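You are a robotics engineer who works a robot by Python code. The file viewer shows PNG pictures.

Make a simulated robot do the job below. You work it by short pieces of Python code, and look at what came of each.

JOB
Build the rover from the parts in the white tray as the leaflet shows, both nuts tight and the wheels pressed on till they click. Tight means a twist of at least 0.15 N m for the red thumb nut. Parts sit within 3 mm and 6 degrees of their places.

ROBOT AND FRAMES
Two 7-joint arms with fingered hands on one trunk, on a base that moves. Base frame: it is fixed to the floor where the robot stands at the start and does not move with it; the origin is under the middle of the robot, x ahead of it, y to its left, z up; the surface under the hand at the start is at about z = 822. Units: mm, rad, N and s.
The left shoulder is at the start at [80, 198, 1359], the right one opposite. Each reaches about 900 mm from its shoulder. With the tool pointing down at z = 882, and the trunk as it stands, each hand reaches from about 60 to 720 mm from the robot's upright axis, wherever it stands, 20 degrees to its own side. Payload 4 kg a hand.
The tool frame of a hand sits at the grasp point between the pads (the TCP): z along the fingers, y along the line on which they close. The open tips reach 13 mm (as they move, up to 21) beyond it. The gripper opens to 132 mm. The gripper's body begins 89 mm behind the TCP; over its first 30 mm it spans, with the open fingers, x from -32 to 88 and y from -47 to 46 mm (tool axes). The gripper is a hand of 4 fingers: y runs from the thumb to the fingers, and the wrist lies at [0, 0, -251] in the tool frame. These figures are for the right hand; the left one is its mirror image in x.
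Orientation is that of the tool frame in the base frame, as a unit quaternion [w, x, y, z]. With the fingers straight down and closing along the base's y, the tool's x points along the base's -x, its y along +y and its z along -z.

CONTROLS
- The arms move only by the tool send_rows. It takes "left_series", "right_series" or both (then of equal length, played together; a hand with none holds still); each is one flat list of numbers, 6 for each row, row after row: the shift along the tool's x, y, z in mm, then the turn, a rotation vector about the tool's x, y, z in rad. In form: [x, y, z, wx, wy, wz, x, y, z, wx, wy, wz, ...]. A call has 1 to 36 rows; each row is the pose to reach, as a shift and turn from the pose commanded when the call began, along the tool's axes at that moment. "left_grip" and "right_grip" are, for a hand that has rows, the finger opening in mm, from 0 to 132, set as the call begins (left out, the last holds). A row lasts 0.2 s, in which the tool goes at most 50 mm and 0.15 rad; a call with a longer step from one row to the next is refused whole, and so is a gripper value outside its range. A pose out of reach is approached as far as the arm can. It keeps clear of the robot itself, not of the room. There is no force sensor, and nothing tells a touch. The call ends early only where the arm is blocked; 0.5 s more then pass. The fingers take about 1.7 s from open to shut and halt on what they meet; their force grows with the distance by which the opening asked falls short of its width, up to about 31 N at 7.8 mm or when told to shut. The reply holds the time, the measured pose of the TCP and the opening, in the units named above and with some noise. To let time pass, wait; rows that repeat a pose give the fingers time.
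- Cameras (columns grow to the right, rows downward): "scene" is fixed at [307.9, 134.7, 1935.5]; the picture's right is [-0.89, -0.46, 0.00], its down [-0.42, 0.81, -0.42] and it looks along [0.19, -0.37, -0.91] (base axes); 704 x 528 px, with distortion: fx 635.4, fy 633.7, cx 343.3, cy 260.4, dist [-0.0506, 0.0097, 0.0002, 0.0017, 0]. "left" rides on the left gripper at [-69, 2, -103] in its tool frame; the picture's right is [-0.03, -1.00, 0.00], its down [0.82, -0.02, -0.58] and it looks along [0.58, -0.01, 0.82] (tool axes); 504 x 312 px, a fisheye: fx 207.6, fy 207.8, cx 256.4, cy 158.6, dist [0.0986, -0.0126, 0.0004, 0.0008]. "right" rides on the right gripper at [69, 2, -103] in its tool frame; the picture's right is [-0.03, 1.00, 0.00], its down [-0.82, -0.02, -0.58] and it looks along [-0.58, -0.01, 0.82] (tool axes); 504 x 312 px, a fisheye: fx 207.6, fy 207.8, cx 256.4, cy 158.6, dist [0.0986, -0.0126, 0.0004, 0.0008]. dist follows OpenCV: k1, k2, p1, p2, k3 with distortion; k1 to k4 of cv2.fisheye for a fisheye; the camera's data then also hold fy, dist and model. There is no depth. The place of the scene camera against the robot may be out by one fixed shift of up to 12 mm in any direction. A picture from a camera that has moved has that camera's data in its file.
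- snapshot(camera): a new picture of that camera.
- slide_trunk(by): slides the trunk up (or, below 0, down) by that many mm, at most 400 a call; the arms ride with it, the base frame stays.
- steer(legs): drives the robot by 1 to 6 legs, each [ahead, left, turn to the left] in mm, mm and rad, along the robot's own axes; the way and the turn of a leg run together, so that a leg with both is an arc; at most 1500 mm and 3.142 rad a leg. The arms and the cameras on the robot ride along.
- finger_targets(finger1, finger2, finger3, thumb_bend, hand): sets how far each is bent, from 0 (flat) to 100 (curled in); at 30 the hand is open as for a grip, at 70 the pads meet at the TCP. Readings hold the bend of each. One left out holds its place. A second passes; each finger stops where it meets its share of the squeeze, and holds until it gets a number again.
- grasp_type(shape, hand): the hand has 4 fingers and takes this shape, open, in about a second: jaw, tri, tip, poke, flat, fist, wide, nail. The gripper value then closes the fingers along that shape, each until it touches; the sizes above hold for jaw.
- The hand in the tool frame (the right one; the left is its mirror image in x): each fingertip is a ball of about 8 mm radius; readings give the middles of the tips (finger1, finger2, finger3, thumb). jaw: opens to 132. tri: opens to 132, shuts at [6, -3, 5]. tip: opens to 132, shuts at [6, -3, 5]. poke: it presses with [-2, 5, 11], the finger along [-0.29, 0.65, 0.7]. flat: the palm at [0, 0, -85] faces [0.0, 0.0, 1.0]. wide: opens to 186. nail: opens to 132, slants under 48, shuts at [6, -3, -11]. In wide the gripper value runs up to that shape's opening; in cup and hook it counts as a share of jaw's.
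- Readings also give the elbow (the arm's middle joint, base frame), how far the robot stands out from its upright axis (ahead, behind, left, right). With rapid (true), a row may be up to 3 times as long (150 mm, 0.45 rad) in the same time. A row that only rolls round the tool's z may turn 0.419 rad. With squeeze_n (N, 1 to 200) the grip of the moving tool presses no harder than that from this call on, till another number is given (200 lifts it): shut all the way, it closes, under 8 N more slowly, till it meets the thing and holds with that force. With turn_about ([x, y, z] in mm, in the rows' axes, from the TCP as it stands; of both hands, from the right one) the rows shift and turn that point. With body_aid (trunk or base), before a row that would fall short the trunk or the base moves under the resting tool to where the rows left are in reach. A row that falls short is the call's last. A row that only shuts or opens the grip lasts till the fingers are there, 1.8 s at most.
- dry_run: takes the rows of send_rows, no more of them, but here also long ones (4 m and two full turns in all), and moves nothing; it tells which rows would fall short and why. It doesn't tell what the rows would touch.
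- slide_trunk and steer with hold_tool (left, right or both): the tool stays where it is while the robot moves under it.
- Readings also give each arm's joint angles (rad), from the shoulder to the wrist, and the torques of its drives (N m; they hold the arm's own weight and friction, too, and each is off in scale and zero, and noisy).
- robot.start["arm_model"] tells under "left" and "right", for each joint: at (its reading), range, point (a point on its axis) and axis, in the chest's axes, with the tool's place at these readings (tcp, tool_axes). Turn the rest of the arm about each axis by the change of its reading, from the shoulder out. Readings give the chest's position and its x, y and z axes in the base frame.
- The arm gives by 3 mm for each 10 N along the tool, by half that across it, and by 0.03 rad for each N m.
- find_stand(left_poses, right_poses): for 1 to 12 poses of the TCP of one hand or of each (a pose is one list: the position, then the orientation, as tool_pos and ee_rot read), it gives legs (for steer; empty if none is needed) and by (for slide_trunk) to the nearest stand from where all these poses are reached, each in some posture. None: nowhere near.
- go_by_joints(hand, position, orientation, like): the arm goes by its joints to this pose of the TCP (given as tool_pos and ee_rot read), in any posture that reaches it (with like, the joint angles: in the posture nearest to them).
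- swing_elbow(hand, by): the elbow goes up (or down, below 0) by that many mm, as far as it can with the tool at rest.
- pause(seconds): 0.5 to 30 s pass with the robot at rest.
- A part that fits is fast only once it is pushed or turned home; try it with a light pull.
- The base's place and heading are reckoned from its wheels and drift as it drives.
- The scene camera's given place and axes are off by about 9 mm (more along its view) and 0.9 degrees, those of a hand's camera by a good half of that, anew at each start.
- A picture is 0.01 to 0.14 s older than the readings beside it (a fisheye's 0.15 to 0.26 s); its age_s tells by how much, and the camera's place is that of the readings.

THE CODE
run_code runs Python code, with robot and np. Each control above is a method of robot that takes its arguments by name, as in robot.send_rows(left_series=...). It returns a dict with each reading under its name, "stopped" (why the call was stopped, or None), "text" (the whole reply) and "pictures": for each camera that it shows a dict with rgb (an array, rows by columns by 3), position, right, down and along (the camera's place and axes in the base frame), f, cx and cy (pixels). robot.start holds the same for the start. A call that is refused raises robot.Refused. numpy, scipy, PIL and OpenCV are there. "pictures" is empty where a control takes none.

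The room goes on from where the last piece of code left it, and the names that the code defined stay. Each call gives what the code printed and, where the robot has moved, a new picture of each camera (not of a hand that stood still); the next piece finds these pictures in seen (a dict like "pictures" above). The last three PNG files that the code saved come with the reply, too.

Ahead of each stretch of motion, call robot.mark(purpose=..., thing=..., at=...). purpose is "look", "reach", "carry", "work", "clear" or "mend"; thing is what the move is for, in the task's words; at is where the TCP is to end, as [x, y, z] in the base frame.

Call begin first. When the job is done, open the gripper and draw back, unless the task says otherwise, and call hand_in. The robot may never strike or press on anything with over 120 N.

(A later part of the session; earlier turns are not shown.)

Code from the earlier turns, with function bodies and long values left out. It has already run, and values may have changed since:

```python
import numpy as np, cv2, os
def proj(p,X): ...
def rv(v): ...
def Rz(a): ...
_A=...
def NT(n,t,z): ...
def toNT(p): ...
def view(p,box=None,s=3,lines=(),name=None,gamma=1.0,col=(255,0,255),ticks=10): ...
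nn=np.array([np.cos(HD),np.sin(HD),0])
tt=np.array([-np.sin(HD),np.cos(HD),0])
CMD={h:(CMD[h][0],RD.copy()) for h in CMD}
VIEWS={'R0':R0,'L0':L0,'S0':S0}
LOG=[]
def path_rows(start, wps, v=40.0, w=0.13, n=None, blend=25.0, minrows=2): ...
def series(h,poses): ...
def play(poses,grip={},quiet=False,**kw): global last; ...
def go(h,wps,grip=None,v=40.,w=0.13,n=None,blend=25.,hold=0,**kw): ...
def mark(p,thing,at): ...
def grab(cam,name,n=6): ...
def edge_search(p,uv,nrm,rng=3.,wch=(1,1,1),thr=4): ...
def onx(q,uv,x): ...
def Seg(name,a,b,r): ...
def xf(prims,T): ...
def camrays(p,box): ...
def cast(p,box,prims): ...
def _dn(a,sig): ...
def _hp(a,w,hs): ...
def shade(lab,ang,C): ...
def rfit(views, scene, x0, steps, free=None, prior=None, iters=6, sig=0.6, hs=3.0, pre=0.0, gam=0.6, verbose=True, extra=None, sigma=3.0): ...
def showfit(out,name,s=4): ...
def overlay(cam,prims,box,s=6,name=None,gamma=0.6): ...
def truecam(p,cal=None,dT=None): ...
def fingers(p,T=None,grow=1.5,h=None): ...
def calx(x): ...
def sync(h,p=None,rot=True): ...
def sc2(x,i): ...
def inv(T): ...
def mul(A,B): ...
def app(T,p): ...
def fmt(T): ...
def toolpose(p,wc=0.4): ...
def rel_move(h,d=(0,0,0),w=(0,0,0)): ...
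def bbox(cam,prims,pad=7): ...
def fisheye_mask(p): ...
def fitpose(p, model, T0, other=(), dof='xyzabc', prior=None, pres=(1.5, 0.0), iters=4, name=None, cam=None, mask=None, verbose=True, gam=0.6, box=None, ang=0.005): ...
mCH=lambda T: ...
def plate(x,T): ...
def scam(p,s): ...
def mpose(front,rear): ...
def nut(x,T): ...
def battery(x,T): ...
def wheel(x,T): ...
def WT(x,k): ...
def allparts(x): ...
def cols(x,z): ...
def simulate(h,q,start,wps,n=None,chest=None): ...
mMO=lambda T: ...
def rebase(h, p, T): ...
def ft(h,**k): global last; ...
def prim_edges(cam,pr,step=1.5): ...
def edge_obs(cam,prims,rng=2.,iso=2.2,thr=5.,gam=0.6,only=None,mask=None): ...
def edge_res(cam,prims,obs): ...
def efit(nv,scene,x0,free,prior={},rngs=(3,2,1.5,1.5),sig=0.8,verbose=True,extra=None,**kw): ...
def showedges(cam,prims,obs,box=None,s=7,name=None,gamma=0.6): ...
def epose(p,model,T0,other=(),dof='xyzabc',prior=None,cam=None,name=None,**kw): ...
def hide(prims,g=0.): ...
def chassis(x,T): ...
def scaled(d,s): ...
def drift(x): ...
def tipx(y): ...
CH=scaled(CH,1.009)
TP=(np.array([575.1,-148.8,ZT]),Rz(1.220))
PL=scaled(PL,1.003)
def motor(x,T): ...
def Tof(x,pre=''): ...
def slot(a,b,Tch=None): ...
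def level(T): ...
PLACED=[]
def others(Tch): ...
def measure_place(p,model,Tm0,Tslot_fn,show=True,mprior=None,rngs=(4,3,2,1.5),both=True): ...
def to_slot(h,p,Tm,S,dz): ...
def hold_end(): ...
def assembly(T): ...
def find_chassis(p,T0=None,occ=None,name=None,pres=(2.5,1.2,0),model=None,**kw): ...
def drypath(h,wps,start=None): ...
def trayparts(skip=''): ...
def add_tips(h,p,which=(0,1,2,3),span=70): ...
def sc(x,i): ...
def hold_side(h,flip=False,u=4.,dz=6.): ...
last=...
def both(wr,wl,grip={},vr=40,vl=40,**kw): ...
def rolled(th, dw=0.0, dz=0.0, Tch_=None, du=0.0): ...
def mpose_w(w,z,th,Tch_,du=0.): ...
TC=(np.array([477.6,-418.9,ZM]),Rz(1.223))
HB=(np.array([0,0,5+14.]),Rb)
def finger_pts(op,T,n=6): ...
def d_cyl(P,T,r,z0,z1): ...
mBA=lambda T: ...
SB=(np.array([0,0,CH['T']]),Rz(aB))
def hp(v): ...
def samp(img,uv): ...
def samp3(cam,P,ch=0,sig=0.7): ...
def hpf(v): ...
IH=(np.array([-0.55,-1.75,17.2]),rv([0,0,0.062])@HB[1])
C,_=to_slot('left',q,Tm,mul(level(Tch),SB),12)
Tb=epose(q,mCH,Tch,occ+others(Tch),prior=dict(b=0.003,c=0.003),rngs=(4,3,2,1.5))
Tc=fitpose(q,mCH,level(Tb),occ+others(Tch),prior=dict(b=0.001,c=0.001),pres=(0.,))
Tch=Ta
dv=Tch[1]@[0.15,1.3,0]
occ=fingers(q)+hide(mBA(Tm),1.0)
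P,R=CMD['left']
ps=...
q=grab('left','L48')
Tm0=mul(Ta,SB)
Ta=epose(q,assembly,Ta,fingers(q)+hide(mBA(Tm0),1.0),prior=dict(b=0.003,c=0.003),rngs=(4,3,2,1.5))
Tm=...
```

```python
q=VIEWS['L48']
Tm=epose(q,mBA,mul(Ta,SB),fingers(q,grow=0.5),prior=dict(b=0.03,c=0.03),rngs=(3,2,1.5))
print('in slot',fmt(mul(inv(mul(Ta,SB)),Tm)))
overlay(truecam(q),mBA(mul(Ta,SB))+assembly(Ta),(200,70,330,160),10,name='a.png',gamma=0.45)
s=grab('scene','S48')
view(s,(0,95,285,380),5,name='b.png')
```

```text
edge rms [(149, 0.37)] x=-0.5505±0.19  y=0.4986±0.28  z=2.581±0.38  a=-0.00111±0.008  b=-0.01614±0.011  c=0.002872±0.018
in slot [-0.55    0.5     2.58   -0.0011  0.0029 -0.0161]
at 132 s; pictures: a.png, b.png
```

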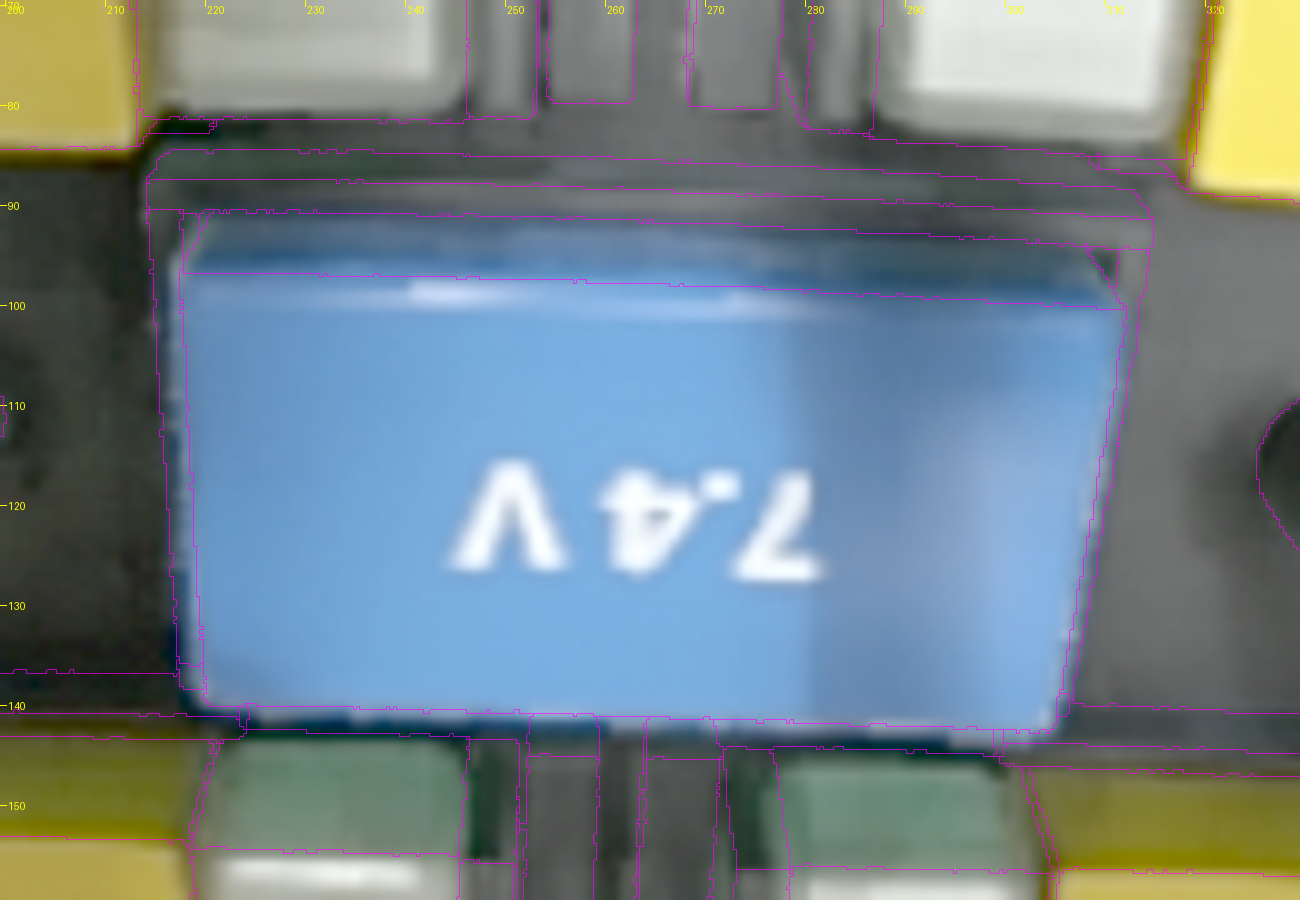

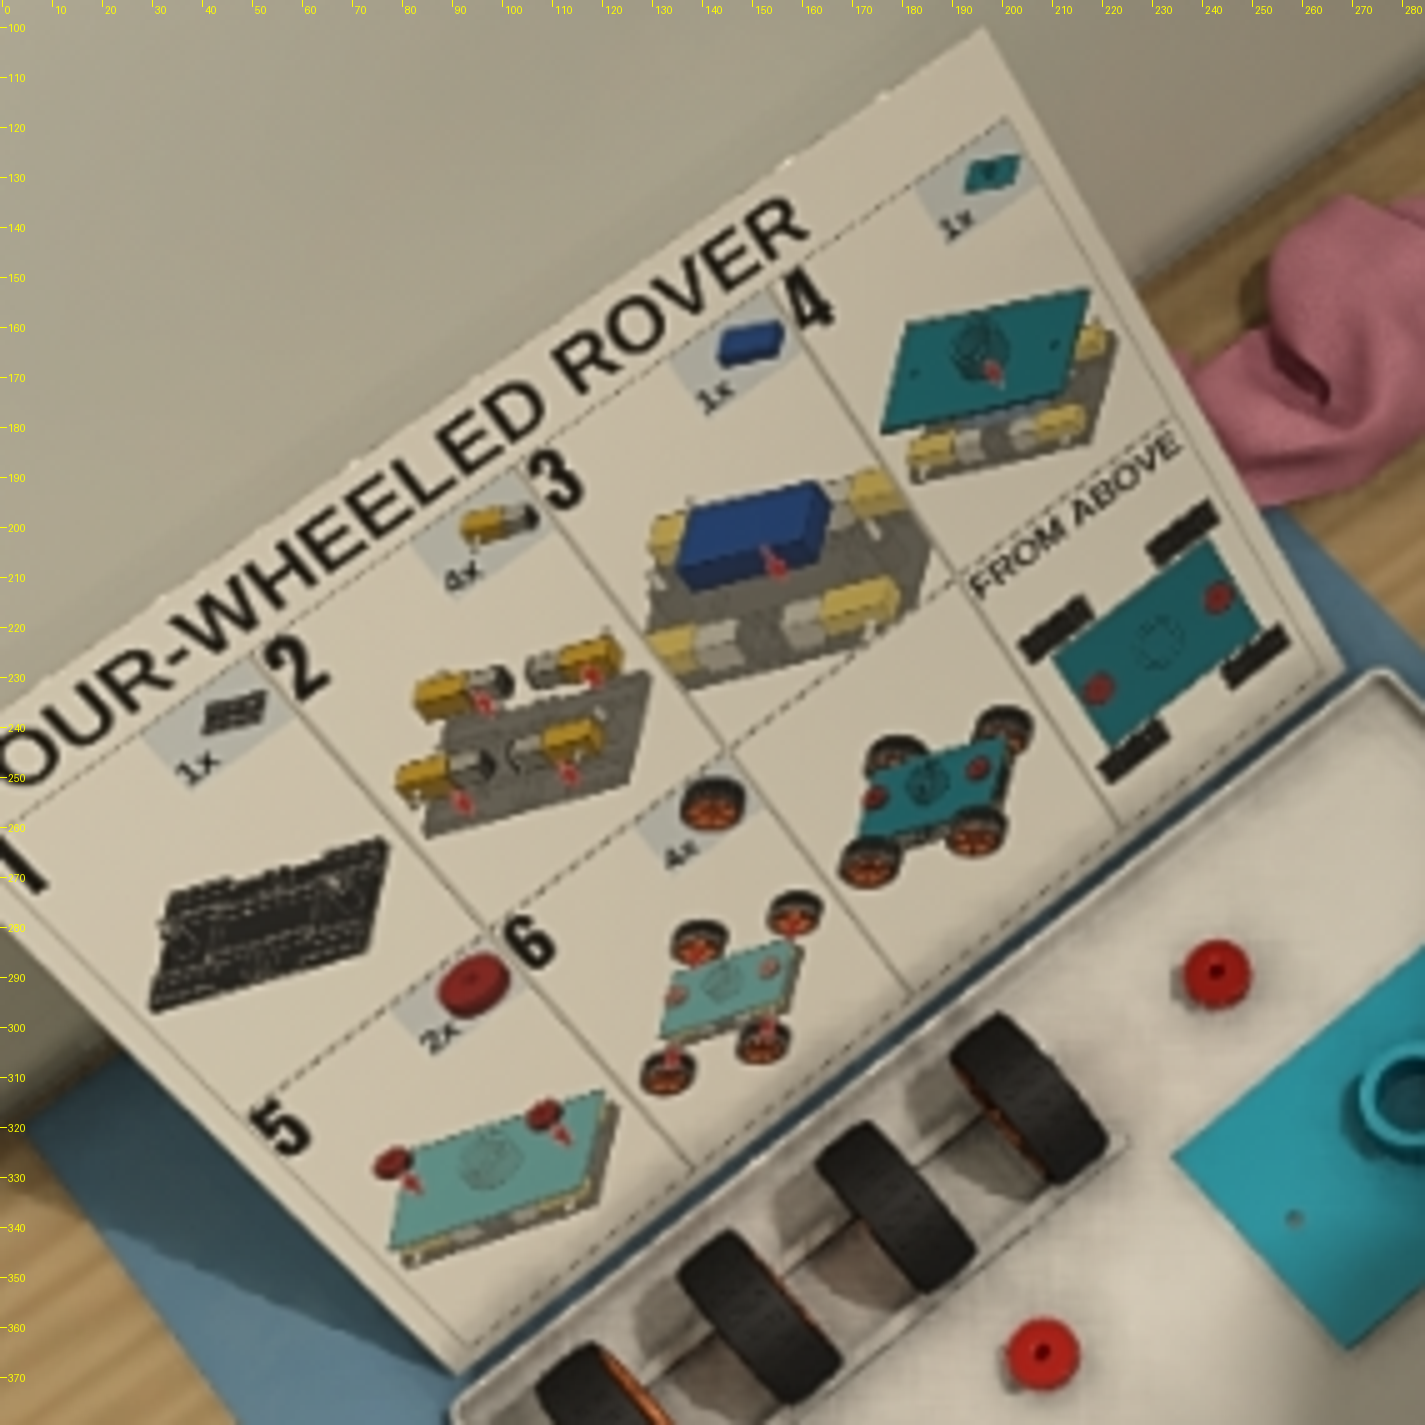

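```python
BA=dict(al=34.8,aw=18.3,ah=17.7); mBA=lambda T:battery(BA,T)
PLACED.append((mBA,(np.array([-0.5,0.3,CH['T']]),np.eye(3))))
for h in('left','right'): print(h,_A[h]['rng'].round(2).tolist())
print([k for k in last.keys()])
for h in('left','right'):
    tq=np.array([l['r'][h+'_torques'] if h+'_torques' in l['r'] else l['r'][[k for k in l['r'] if k.startswith(h) and 'torq' in k][0]] for l in LOG])
    print(h,tq[-25:,6].round(2))
print(last['text'])
```

```text
left [[-1.87, 1.87], [-1.15, 2.16], [-0.45, 1.66], [0.03, 2.57], [-2.86, 2.86], [-2.86, 2.86], [-3.0, 3.0]]
right [[-1.87, 1.87], [-1.15, 2.16], [-0.45, 1.66], [0.03, 2.57], [-2.86, 2.86], [-2.86, 2.86], [-3.0, 3.0]]
['stopped', 'text', 'time', 'left_tool_pos', 'left_ee_rot', 'left_opening', 'left_shape', 'left_bend', 'left_fingertips', 'left_joint angles', 'left_joint torques', 'left_elbow', 'right_tool_pos', 'right_ee_rot', 'right_opening', 'right_shape', 'right_bend', 'right_fingertips', 'right_joint angles', 'right_joint torques', 'right_elbow', "left joints allow a turn about the tool's z of", 'trunk travel left (down, up)', 'robot x, y, heading', 'stands out', 'chest position', 'chest axes', 'pictures']
left [0.35 0.37 0.34 0.34 0.4  0.23 0.29 0.36 0.51 0.36 0.42 0.36 0.32 0.36 0.48 0.34 0.42 0.47 0.33 0.39 0.27 0.33 0.46 0.41 0.3 ]
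right [0.14 0.08 0.07 0.11 0.12 0.1  0.08 0.01 0.11 0.11 0.07 0.12 0.06 0.02 0.07 0.09 0.09 0.07 0.09 0.08 0.07 0.05 0.04 0.1  0.08]
time: 132.0
left_tool_pos: [478.8, -421.4, 889.1]
left_ee_rot: [0.001, 0.986, -0.168, 0.003]
left_opening: 79.4
left_shape: jaw
left_bend: [46.0, 46.0, 46.0, 46.0]
left_fingertips: [[-17.9, 46.3, 5.2], [17.8, 48.2, 5.1], [17.6, -47.1, 4.7], [-18.7, -47.8, 5.2]]
left_joint angles: [-0.881, 0.269, 0.798, 0.569, 0.654, -1.993, -0.026]
left_joint torques: [-2.58, 16.05, 11.92, 7.57, 0.24, 0.33, 0.3]
left_elbow: [370.9, -130.8, 1157.7]
right_tool_pos: [430.0, -558.8, 916.0]
right_ee_rot: [0.0, -0.579, 0.816, 0.0]
right_opening: 30.1
right_shape: tip
right_bend: [61.0, 61.0, 61.0, 61.0]
right_fingertips: [[18.2, 23.1, 5.2], [-17.6, 22.9, 5.5], [-18.0, -22.7, 4.9], [18.6, -23.0, 4.5]]
right_joint angles: [0.422, -0.351, 0.935, 1.354, 0.998, -2.519, -2.573]
right_joint torques: [0.08, 7.37, 10.5, 5.59, 0.01, -0.08, 0.08]
right_elbow: [214.7, -349.6, 1089.7]
left joints allow a turn about the tool's z of: [2.967, -3.142]
trunk travel left (down, up): [-775.0, 65.0]
robot x, y, heading: [159.5, -90.5, -0.34]
stands out: [476.0, 275.0, 291.0, 443.0]
chest position: [159.2, -95.1, 1369.8]
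chest axes: [[0.942, -0.3355, -0.0017], [0.3355, 0.942, 0.0014], [0.0011, -0.0019, 1.0]]
at 132 s; pictures: none, as the robot has not moved
```

```python
RN=cols(-nn,[0,0,-1])
PLh,RLh=CMD['left']; PRh,RRh=CMD['right']
wl=[(NT(592,-190,925),RLh),(NT(600,285,935),cols(nn*np.cos(0.3)+tt*np.sin(0.3),[0,0,-1]))]
wr=[(NT(605,-238,925),RN)]
a=path_rows(CMD['left'],wl,v=42); b=path_rows(CMD['right'],wr,n=len(a)-2); b=[CMD['right']]*2+b
print(len(a),len(b))
r=robot.dry_run(left_series=series('left',a),right_series=series('right',b)); print(r['text'].split('\n')[0])
```

```text
15 15
every row is in reach
at 132 s; pictures: scene
```

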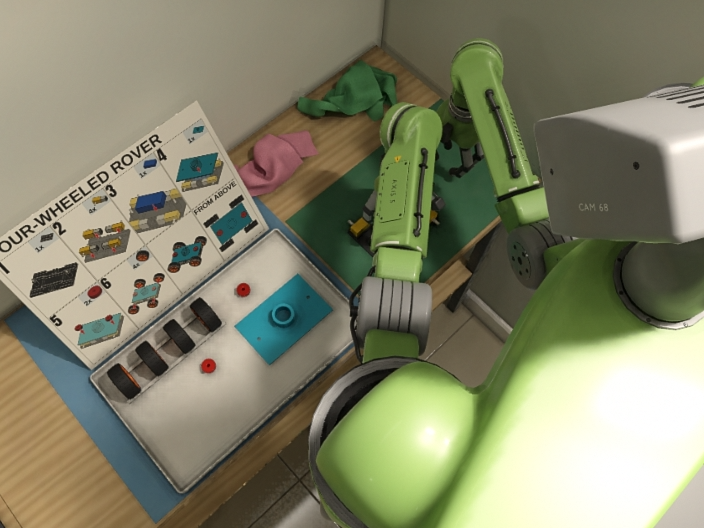

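```python
GP=mul(TP,(np.array([0,0,22.]),np.eye(3)))
mark('reach','top plate',GP[0])
play({'left':a,'right':b},{'left':24,'right':50})
q=grab('right','R49'); ql=grab('left','L49')
Tch=epose(q,assembly,TC,fingers(q),prior=dict(b=0.003,c=0.003),rngs=(5,4,3,2,1.5),name='a.png')
print(fmt(Tch))
Tm=epose(q,mBA,mul(Tch,SB),fingers(q,grow=0.5),prior=dict(b=0.03,c=0.03),rngs=(3,2,1.5))
print('battery in slot',fmt(mul(inv(mul(Tch,SB)),Tm)))
view(q,(170,30,350,150),8,name='b.png',gamma=0.45)
```

```text
left NT [599.1 284.2 935.8] err [-0.9 -0.8  0.8] rot [-0.002 -0.002 -0.005] open 23.3 q [ 0.36 -0.52  1.27  1.16  0.95 -2.45 -0.68]
right NT [ 603.4 -238.4  926.7] err [-1.6 -0.4  1.7] rot [0.    0.    0.002] open 49.5 q [ 0.01 -0.63  1.37  1.1   0.86 -2.33 -0.72]
t 135.6 stopped None chest z 1365.7
edge rms [(621, 0.6)] x=-0.06075±0.07  y=0.1772±0.1  z=1.737±0.22  a=-0.0008493±0.0015  b=2.583e-05±0.0026  c=-0.0005786±0.0023
[ 477.41   -418.9     822.74      1.2222   -0.0006    0.    ]
edge rms [(158, 0.3)] x=-0.09785±0.26  y=0.2074±0.33  z=0.6595±0.57  a=-0.002839±0.0077  b=0.01165±0.015  c=-0.01071±0.021
battery in slot [-0.1     0.21    0.66   -0.0029 -0.0107  0.0117]
at 136 s; pictures: scene, right, left, a.png, b.png
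```

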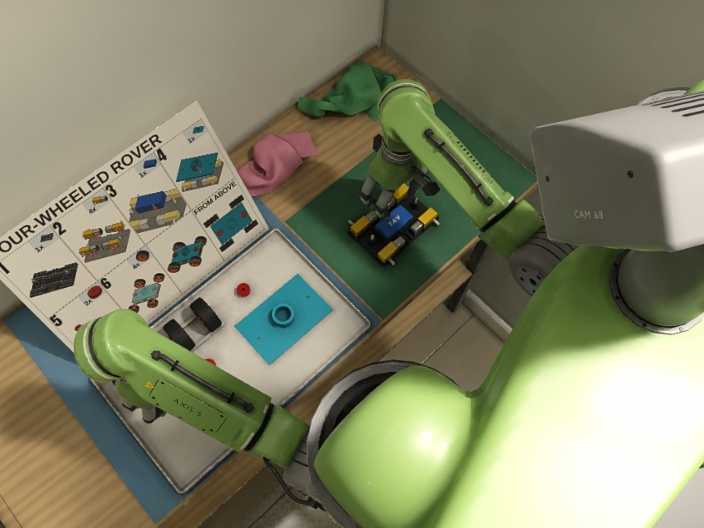

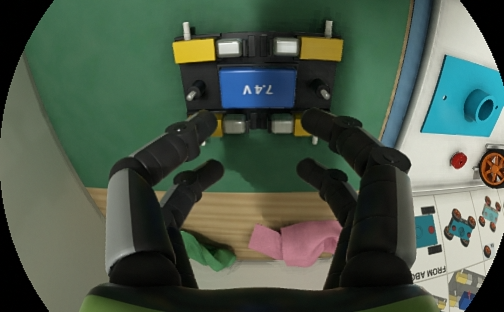

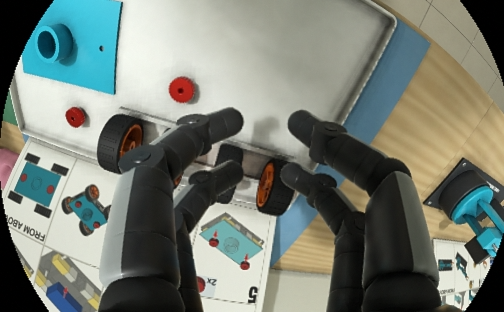

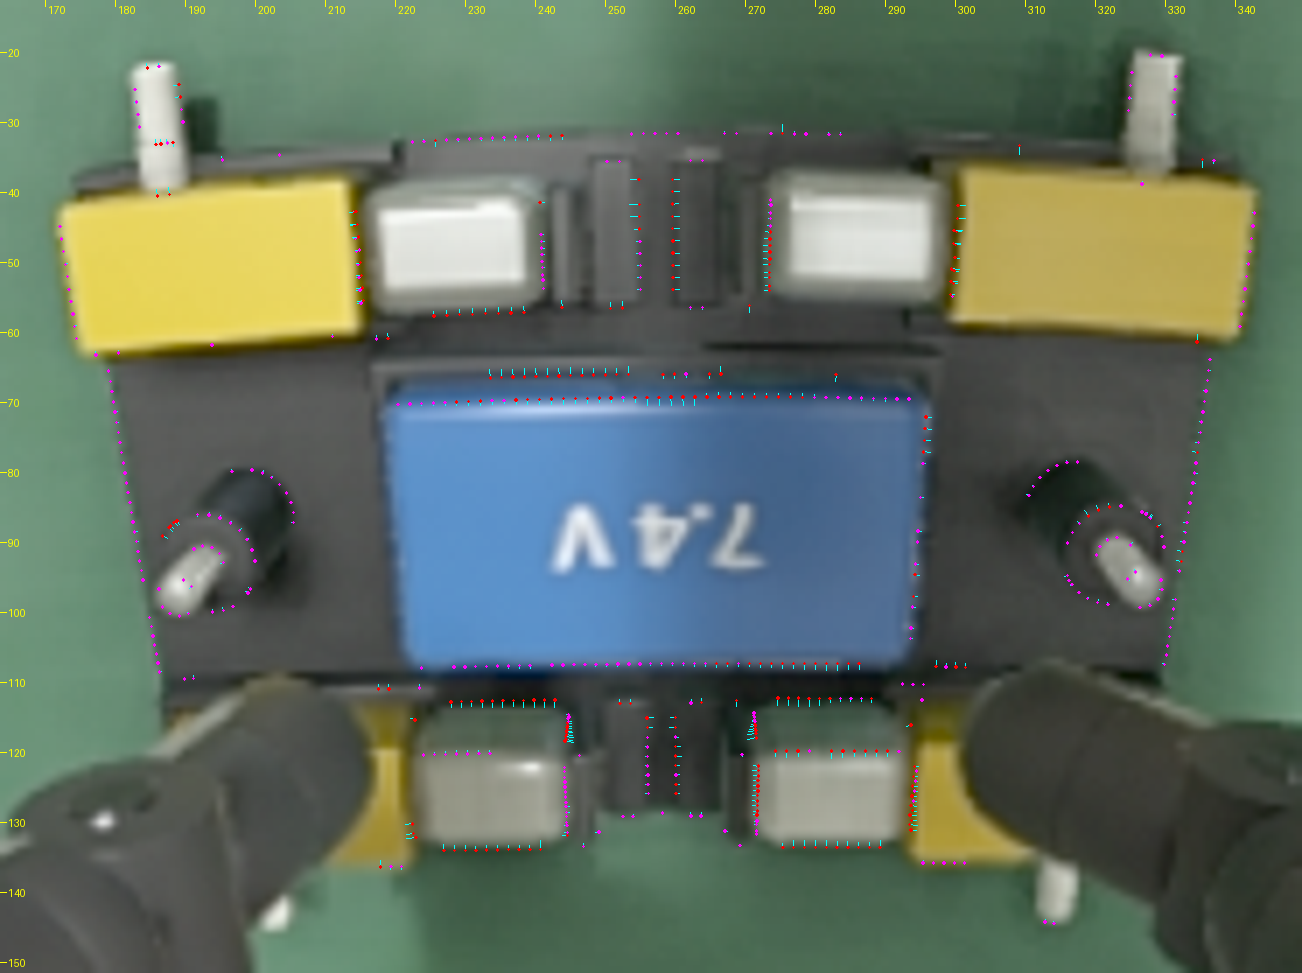

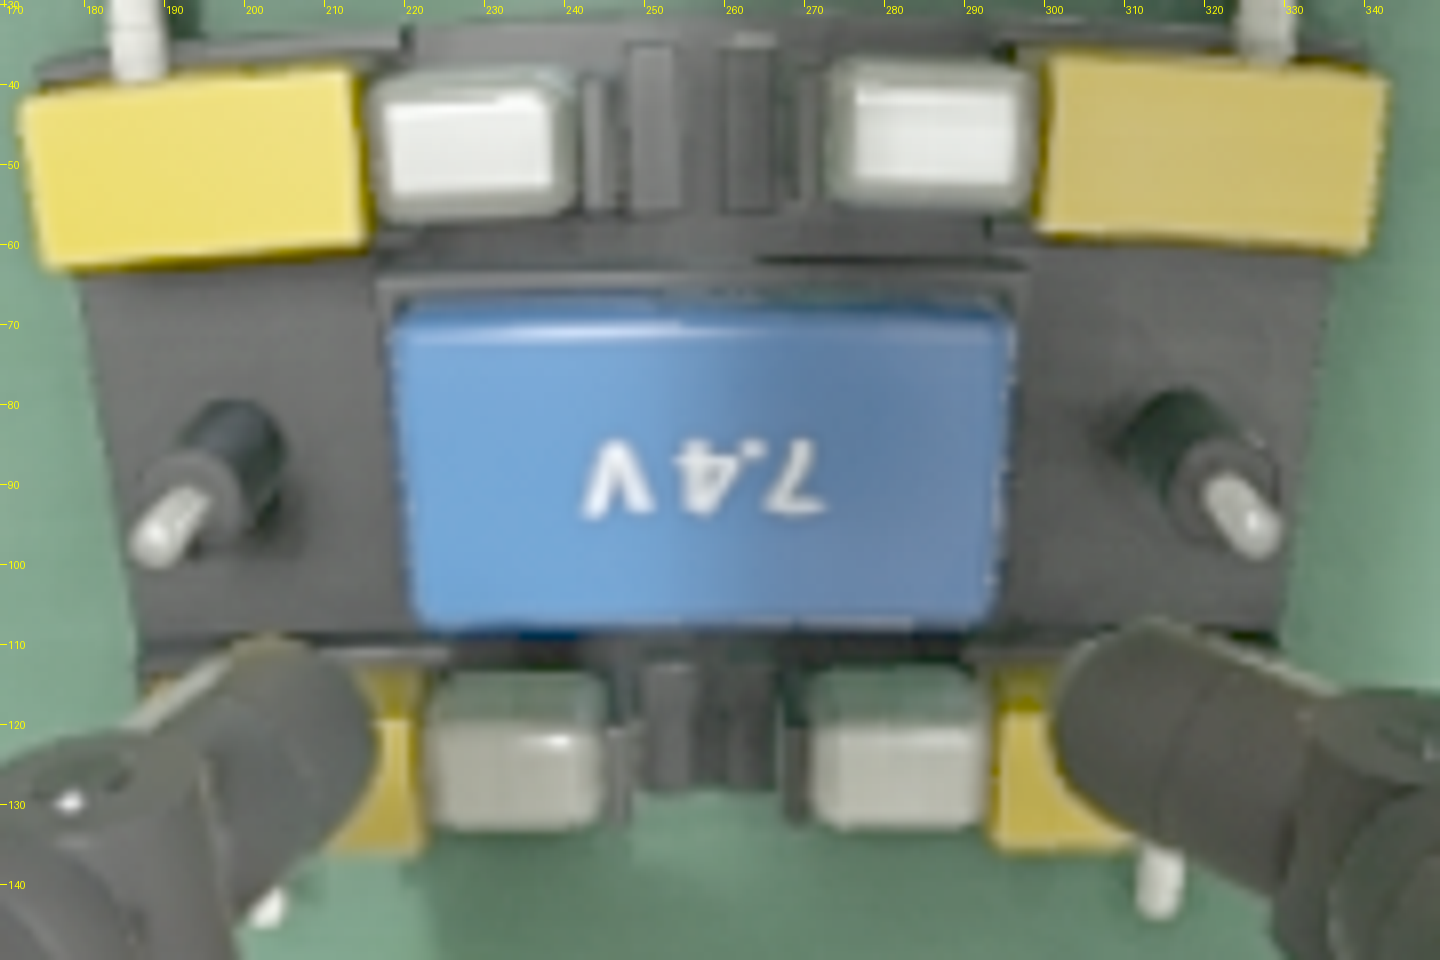

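```python
TC=(np.array([477.6,-418.9,821.]),Rz(1.223)); TCR49=Tch
mPL=lambda T:plate(PL,T)
HP=(np.array([0,0,22.]),cols([0,1,0],[0,0,-1]))   # tool in the plate's frame: x = +v
GP=mul(TP,HP); print(toNT(GP[0]),GP[1][:,0]@nn)
wps=[(NT(594,20,920),GP[1]),(GP[0]+[0,0,40],GP[1]),(GP[0]+[0,0,27],GP[1])]
drypath('right',wps)
go('right',wps,v=38)
q=grab('right','R50')
Tp=epose(q,mPL,TP,fingers(q),prior=dict(b=0.003,c=0.003),rngs=(5,4,3,2,1.5),name='a.png')
print(fmt(Tp),fmt(TP)); print('tool in plate',fmt(mul(inv(Tp),toolpose(q))))
```

```text
[592.04620756  48.60800465 846.5       ] -0.9998768656698922
10 every row is in reach
right NT [592.5  49.  874.4] err [0.4 0.4 0.9] rot [-0.004  0.003 -0.003] open 49.5 q [-0.71 -0.19  1.17  0.67  0.67 -2.03 -0.17]
t 138.8 stopped None chest z 1365.0
edge rms [(264, 0.21)] x=-1.992±0.08  y=0.6647±0.12  z=1.978±0.17  a=-0.001877±0.0035  b=0.001034±0.0021  c=-0.0006771±0.0021
[ 573.79   -150.44    826.48      1.2181   -0.0007    0.001 ] [ 575.1  -148.8   824.5     1.22    0.      0.  ]
tool in plate [ 1.73   -1.29   47.31    1.5704  0.0006 -3.1376]
at 139 s; pictures: scene, right, a.png
```

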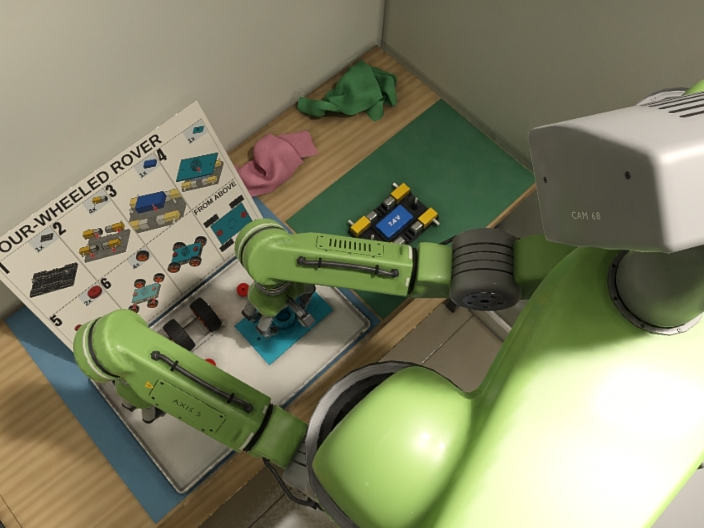

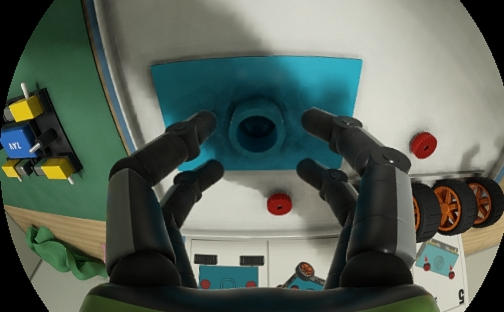

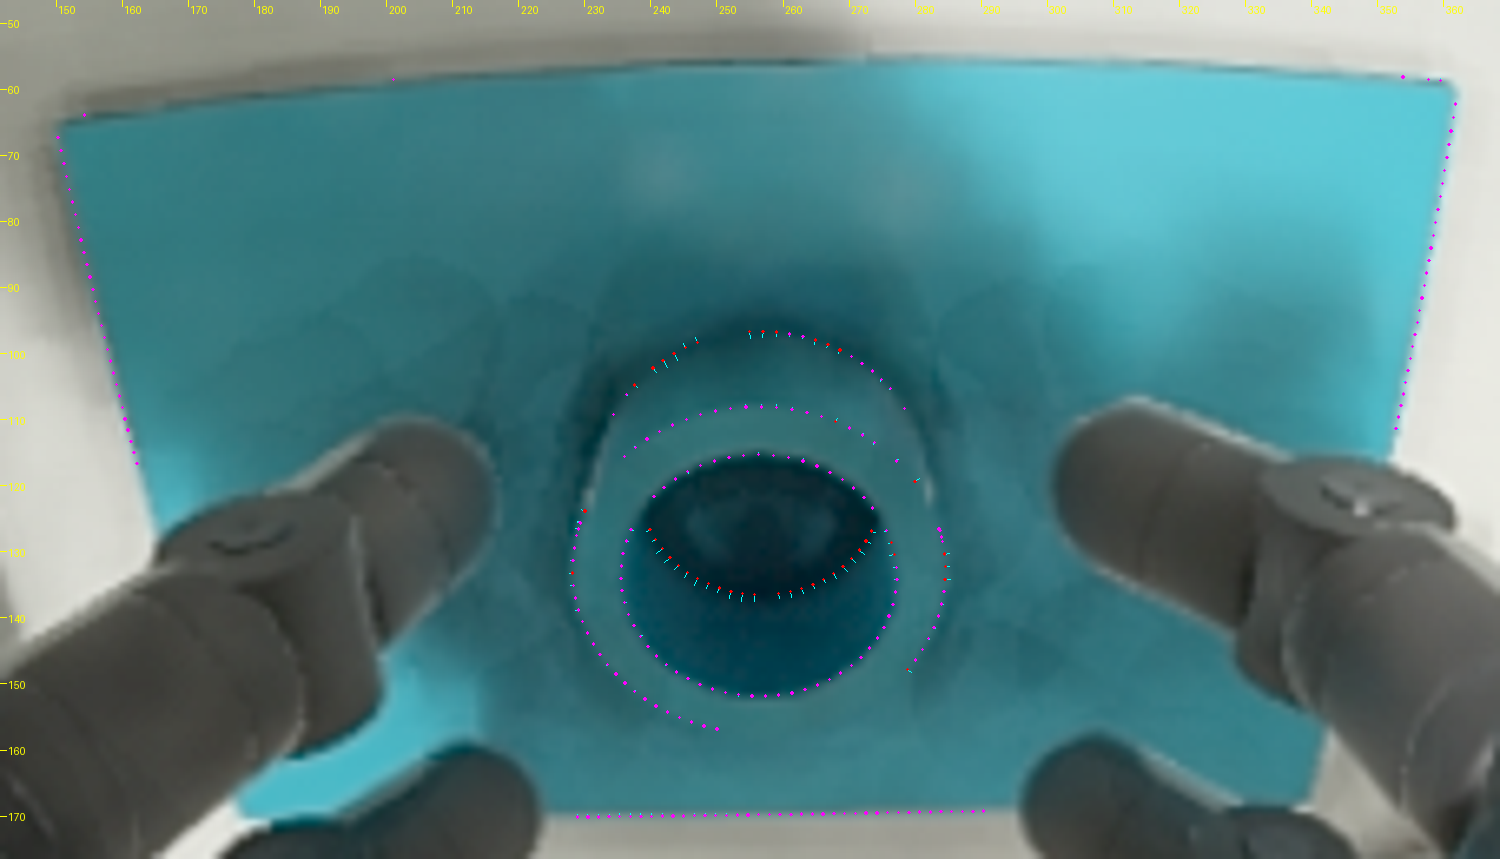

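```python
C=rebase('right',q,mul(level(Tp),(HP[0]+[0,0.2,-0.7],HP[1])))
print(toNT(C[0]-CMD['right'][0]))
go('right',C,v=11)
play({'right':[C]*2},{'right':0},squeeze_n=20)
q=grab('right','R51'); print(last['right_fingertips'],last['right_bend'])
Tp=epose(q,mPL,Tp,fingers(q),prior=dict(b=0.01,c=0.01),rngs=(5,4,3,2,1.5),name='a.png')
print(fmt(Tp)); print('tool in plate',fmt(mul(inv(Tp),toolpose(q))))
```

```text
[ -1.56420319  -1.66862919 -26.00731764]
right NT [590.5  47.  848.1] err [0.  0.1 0.6] rot [0.003 0.002 0.001] open 49.5 q [-0.7  -0.18  1.1   0.68  0.64 -1.94 -0.22]
t 140.1 stopped None chest z 1365.0
right NT [590.4  46.9 848. ] err [-0.1 -0.1  0.5] rot [ 0.003  0.002 -0.001] open 18.2 q [-0.7  -0.18  1.1   0.68  0.64 -1.94 -0.22]
t 142.1 stopped None chest z 1365.0
[[17.9, 13.8, 3.9], [-18.3, 15.9, 3.9], [-17.2, -17.6, 4.0], [18.8, -13.9, 3.4]] [67.0, 66.0, 65.0, 65.0]
edge rms [(189, 0.19)] x=-0.159±0.1  y=1.532±0.13  z=0.845±0.14  a=-0.01271±0.0067  b=0.005042±0.0024  c=-0.0003166±0.0033
[ 572.3    -150.06    827.32      1.2054   -0.0009    0.0061]
tool in plate [ 0.34   -0.2    20.47    1.5847  0.0031  3.1369]
at 142 s; pictures: scene, right, a.png
```

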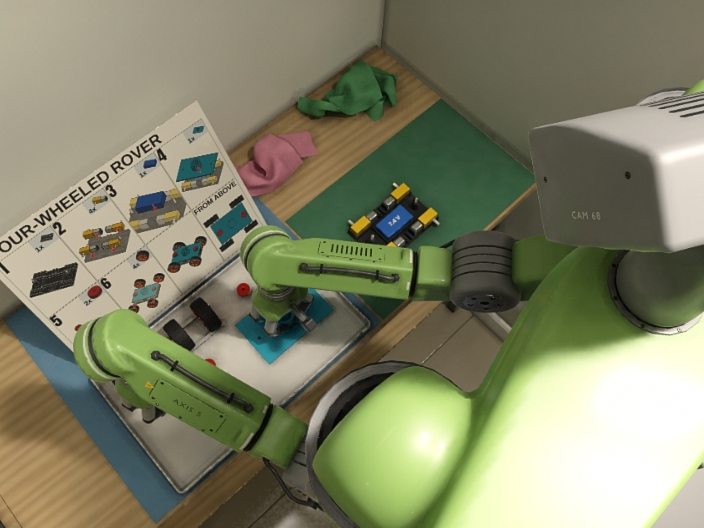

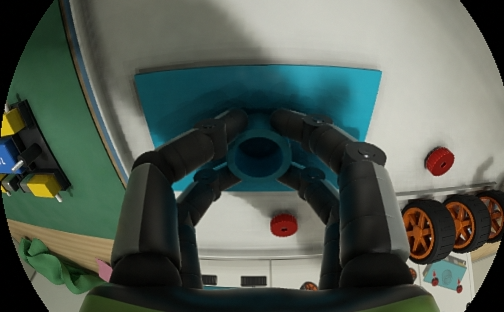

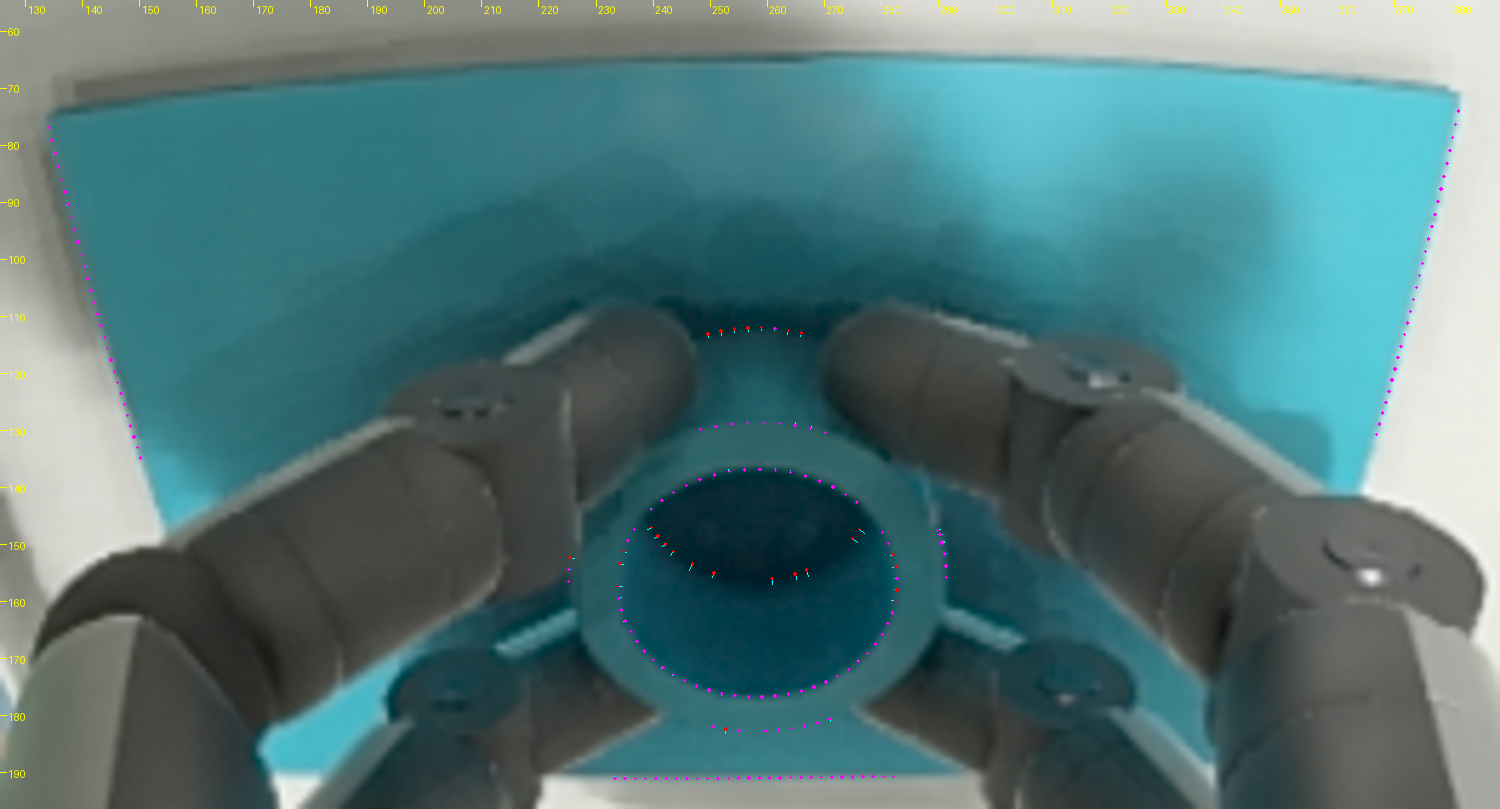

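```python
IHP=mul(inv(toolpose(q)),level(Tp))
SP=(np.array([0,0,CH['ph']]),np.eye(3))
Tt=mul(mul(TC,SP),inv(IHP))
P0,R0=CMD['right']
mark('carry','top plate',Tt[0])
wps=[(P0+[0,0,25],R0),(NT(590,0,905),R0),(NT(589,-190,905),Tt[1]),(Tt[0]+[0,0,32],Tt[1]),(Tt[0]+[0,0,22],Tt[1])]
go('right',wps,v=34)
q=grab('right','R52'); print(last['right_fingertips'])
def plate_on(q,T0,name='a.png'):
    Tp=epose(q,mPL,T0,fingers(q),prior=dict(b=0.02,c=0.02),rngs=(4,3,2,1.5))
    occ=fingers(q)+hide(mPL(Tp),0.8)
    Ta=epose(q,assembly,TC,occ,prior=dict(b=0.002,c=0.002,z=1.5),rngs=(4,3,2,1.5),name=name)
    print('chassis',fmt(Ta),'plate in slot',fmt(mul(inv(mul(Ta,SP)),Tp)),'tool in plate',fmt(mul(inv(Tp),toolpose(q))))
    return Tp,Ta
Tp,Ta=plate_on(q,mul(toolpose(q),IHP))
view(q,(120,10,400,200),5,name='b.png',gamma=0.5)
```

```text
right NT [ 590.3 -239.5  890.1] err [ 1.2 -1.3 -0.2] rot [-0.001  0.004 -0.004] open 18.3 q [ 0.01 -0.69  1.34  1.1   0.78 -2.19 -0.82]
t 145.1 stopped None chest z 1363.2
[[17.9, 13.8, 3.9], [-18.3, 15.9, 3.9], [-17.2, -17.6, 4.0], [19.3, -12.9, 4.2]]
edge rms [(189, 0.19)] x=-0.1488±0.096  y=0.08598±0.13  z=0.4633±0.14  a=-0.006411±0.0071  b=0.003068±0.0028  c=0.00357±0.0033
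edge rms [(86, 0.4)] x=-0.1402±0.23  y=-0.5811±0.13  z=0.9613±0.46  a=0.0002332±0.0025  b=0.0001666±0.002  c=7.513e-06±0.002
chassis [ 478.1    -419.23    821.96      1.2232    0.        0.0002] plate in slot [-1.55   -0.21   21.33   -0.0087  0.0074  0.0058] tool in plate [ 0.4    -0.35   20.01    1.5911  0.0001  3.1324]
at 145 s; pictures: scene, right, a.png, b.png
```

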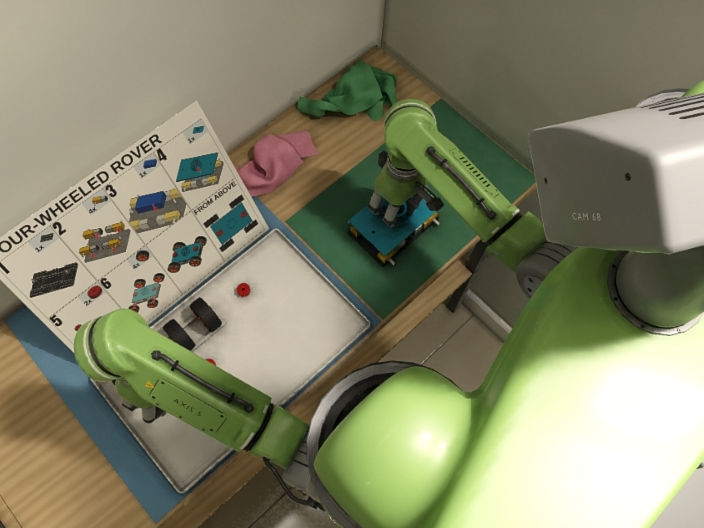

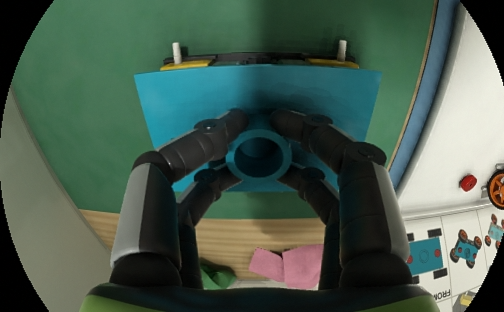

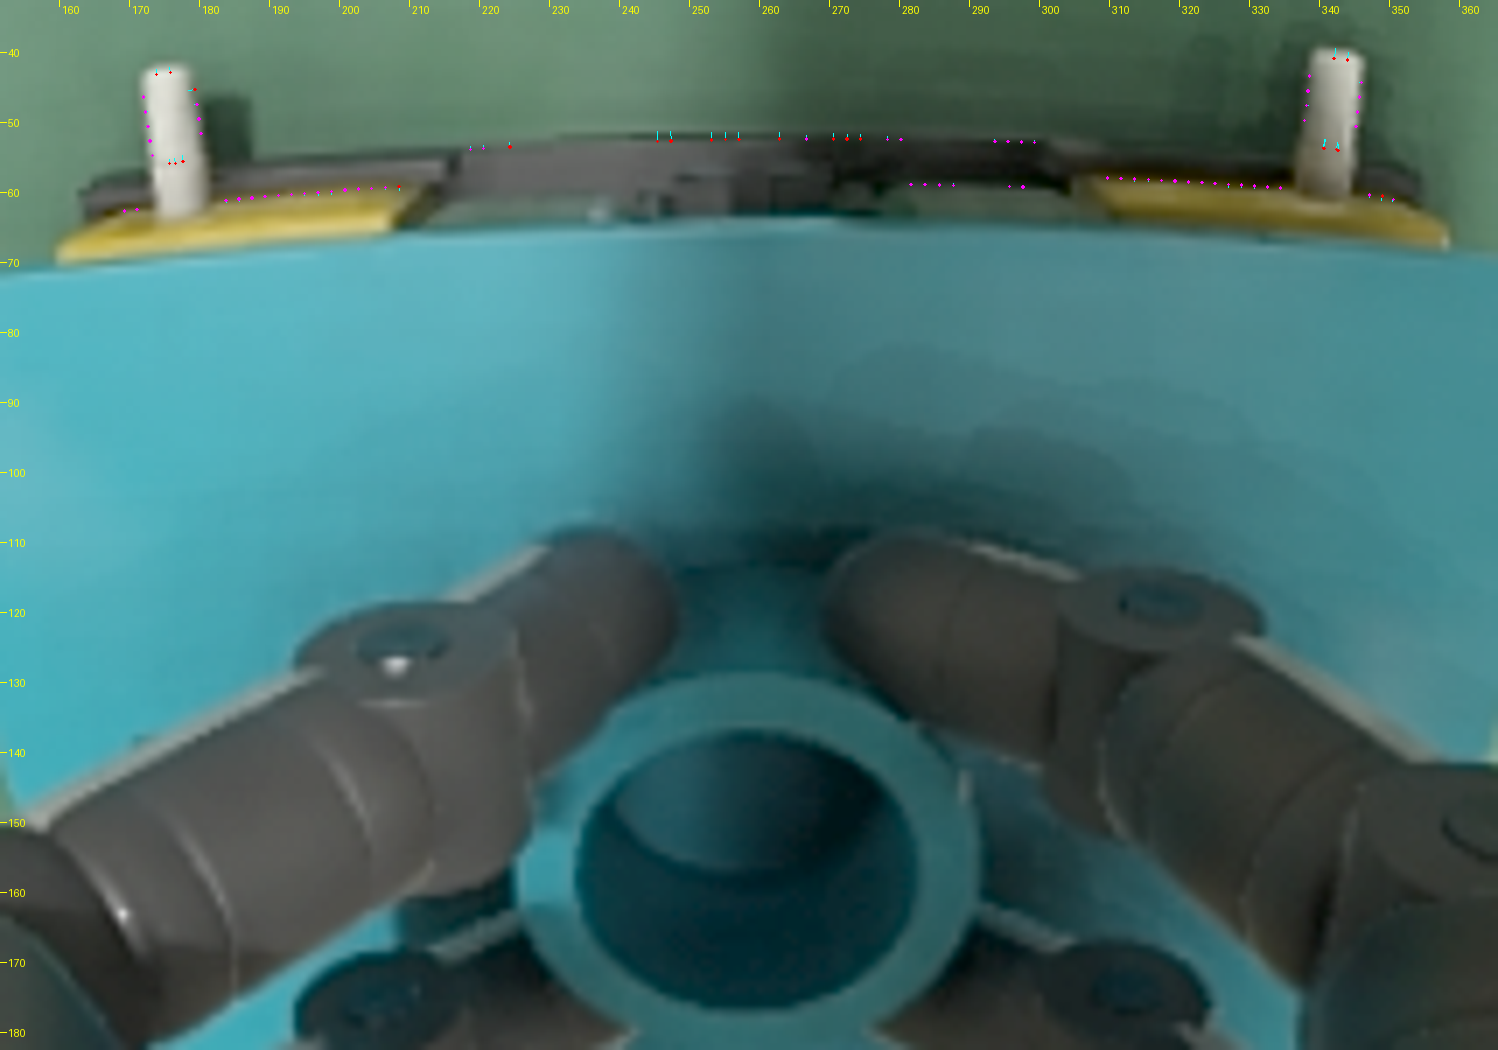

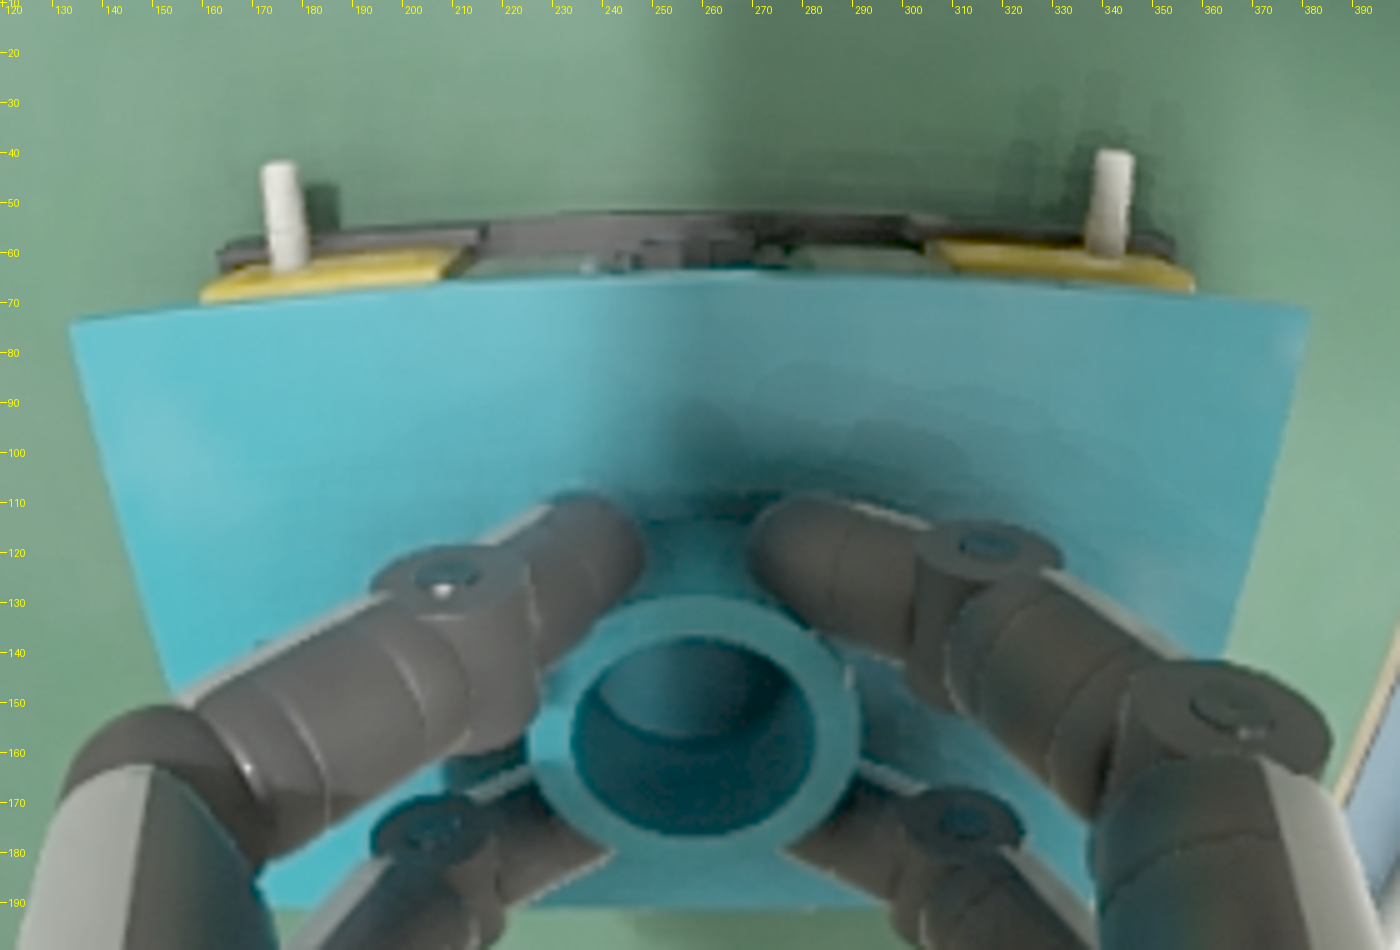

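```python
def line_meas(cam,T,A,B,ax,n=40,rng=2.0,label=''):
    # edge along model segment A-B; returns offsets along model axis ax (in the plane z=const of the segment)
    A=np.array(A,float);B=np.array(B,float); s=np.linspace(0,1,n); Pm=A+(B-A)*s[:,None]
    Pw=Pm@T[1].T+T[0]; uv=proj(cam,Pw); uv2=proj(cam,Pw+T[1]@(B-A)*1e-3); tg=uv2-uv; tg/=np.linalg.norm(tg,axis=1)[:,None]; nr=np.stack([-tg[:,1],tg[:,0]],1)
    e,ok,g=edge_search(cam,uv,nr,rng)
    J=((proj(cam,Pw+T[1][:,ax]*0.1)-uv)/0.1*nr).sum(1)
    d=((e-uv)*nr).sum(1)/J; L=(s-0.5)*np.linalg.norm(B-A)
    m=ok.copy()
    for k in range(4):
        c=np.polyfit(L[m],d[m],1); r=d-np.polyval(c,L); m=ok&(np.abs(r)<max(2.5*np.std(r[m]),0.1))
    print(label,'offset %.2f slope %.4f rms %.2f n %d'%(c[1],c[0],np.std(r[m]),m.sum())); return c
for nm in('R51','R52'):
    qq=VIEWS[nm]; cam=truecam(qq); T=mul(toolpose(qq),mul(inv(toolpose(q)),Tp))
    line_meas(cam,T,(-74,50.1,0),(74,50.1,0),1,label=nm+' near')
    line_meas(cam,T,(-20,-50.1,4),(20,-50.1,4),1,label=nm+' far')
    line_meas(cam,T,(77.8,8,4),(77.8,46,4),0,label=nm+' left')
    line_meas(cam,T,(-77.8,8,4),(-77.8,46,4),0,label=nm+' right')
for nm,T in(('R49',TCR49),('R52',Ta)):
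    cam=truecam(VIEWS[nm])
    line_meas(cam,T,(-30,50.45,0),(30,50.45,0),1,label=nm+' ch near')
    for a in(1,-1):
        line_meas(cam,T,(a*62.3-2,62.8,15),(a*62.3+2,62.8,15),1,n=10,label=nm+' tip%d'%a)
        line_meas(cam,T,(a*62.3-2.7,55,15),(a*62.3-2.7,61,15),0,n=10,label=nm+' sideA%d'%a)
        line_meas(cam,T,(a*62.3+2.7,55,15),(a*62.3+2.7,61,15),0,n=10,label=nm+' sideB%d'%a)
        line_meas(cam,T,(a*38,50.45,2),(a*72,50.45,2),1,n=30,label=nm+' edge%d'%a)
```

```text
R51 near offset -0.74 slope 0.0100 rms 0.12 n 26
R51 far offset 0.46 slope -0.0032 rms 0.04 n 35
R51 left offset 0.06 slope -0.0058 rms 0.07 n 39
R51 right offset 0.31 slope -0.0117 rms 0.07 n 27
R52 near offset -0.70 slope 0.0045 rms 0.11 n 15
R52 far offset 0.20 slope -0.0106 rms 0.11 n 34
R52 left offset 0.10 slope -0.0017 rms 0.11 n 40
R52 right offset -0.01 slope -0.0033 rms 0.07 n 40
R49 ch near offset -0.31 slope -0.0018 rms 0.58 n 36
R49 tip1 offset 0.09 slope 0.0267 rms 0.06 n 10
R49 sideA1 offset -0.31 slope 0.0140 rms 0.13 n 10
R49 sideB1 offset 0.00 slope -0.0376 rms 0.05 n 10
R49 edge1 offset 0.03 slope -0.0103 rms 0.77 n 24
R49 tip-1 offset 0.46 slope 0.0443 rms 0.09 n 10
R49 sideA-1 offset 0.10 slope -0.0370 rms 0.10 n 10
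R49 sideB-1 offset 0.00 slope -0.1101 rms 0.13 n 10
R49 edge-1 offset -0.25 slope 0.0659 rms 0.21 n 15
R52 ch near offset 0.27 slope -0.0242 rms 0.08 n 34
R52 tip1 offset 0.54 slope -0.0928 rms 0.05 n 10
R52 sideA1 offset -0.45 slope 0.0508 rms 0.14 n 10
R52 sideB1 offset -0.21 slope -0.0500 rms 0.11 n 10
R52 edge1 offset -0.78 slope -0.0077 rms 0.83 n 14
R52 tip-1 offset 0.32 slope -0.0105 rms 0.04 n 10
R52 sideA-1 offset 0.26 slope 0.0602 rms 0.09 n 10
R52 sideB-1 offset 0.20 slope -0.0724 rms 0.17 n 10
R52 edge-1 offset -0.20 slope 0.0172 rms 0.64 n 27
at 145 s; pictures: none, as the robot has not moved
```

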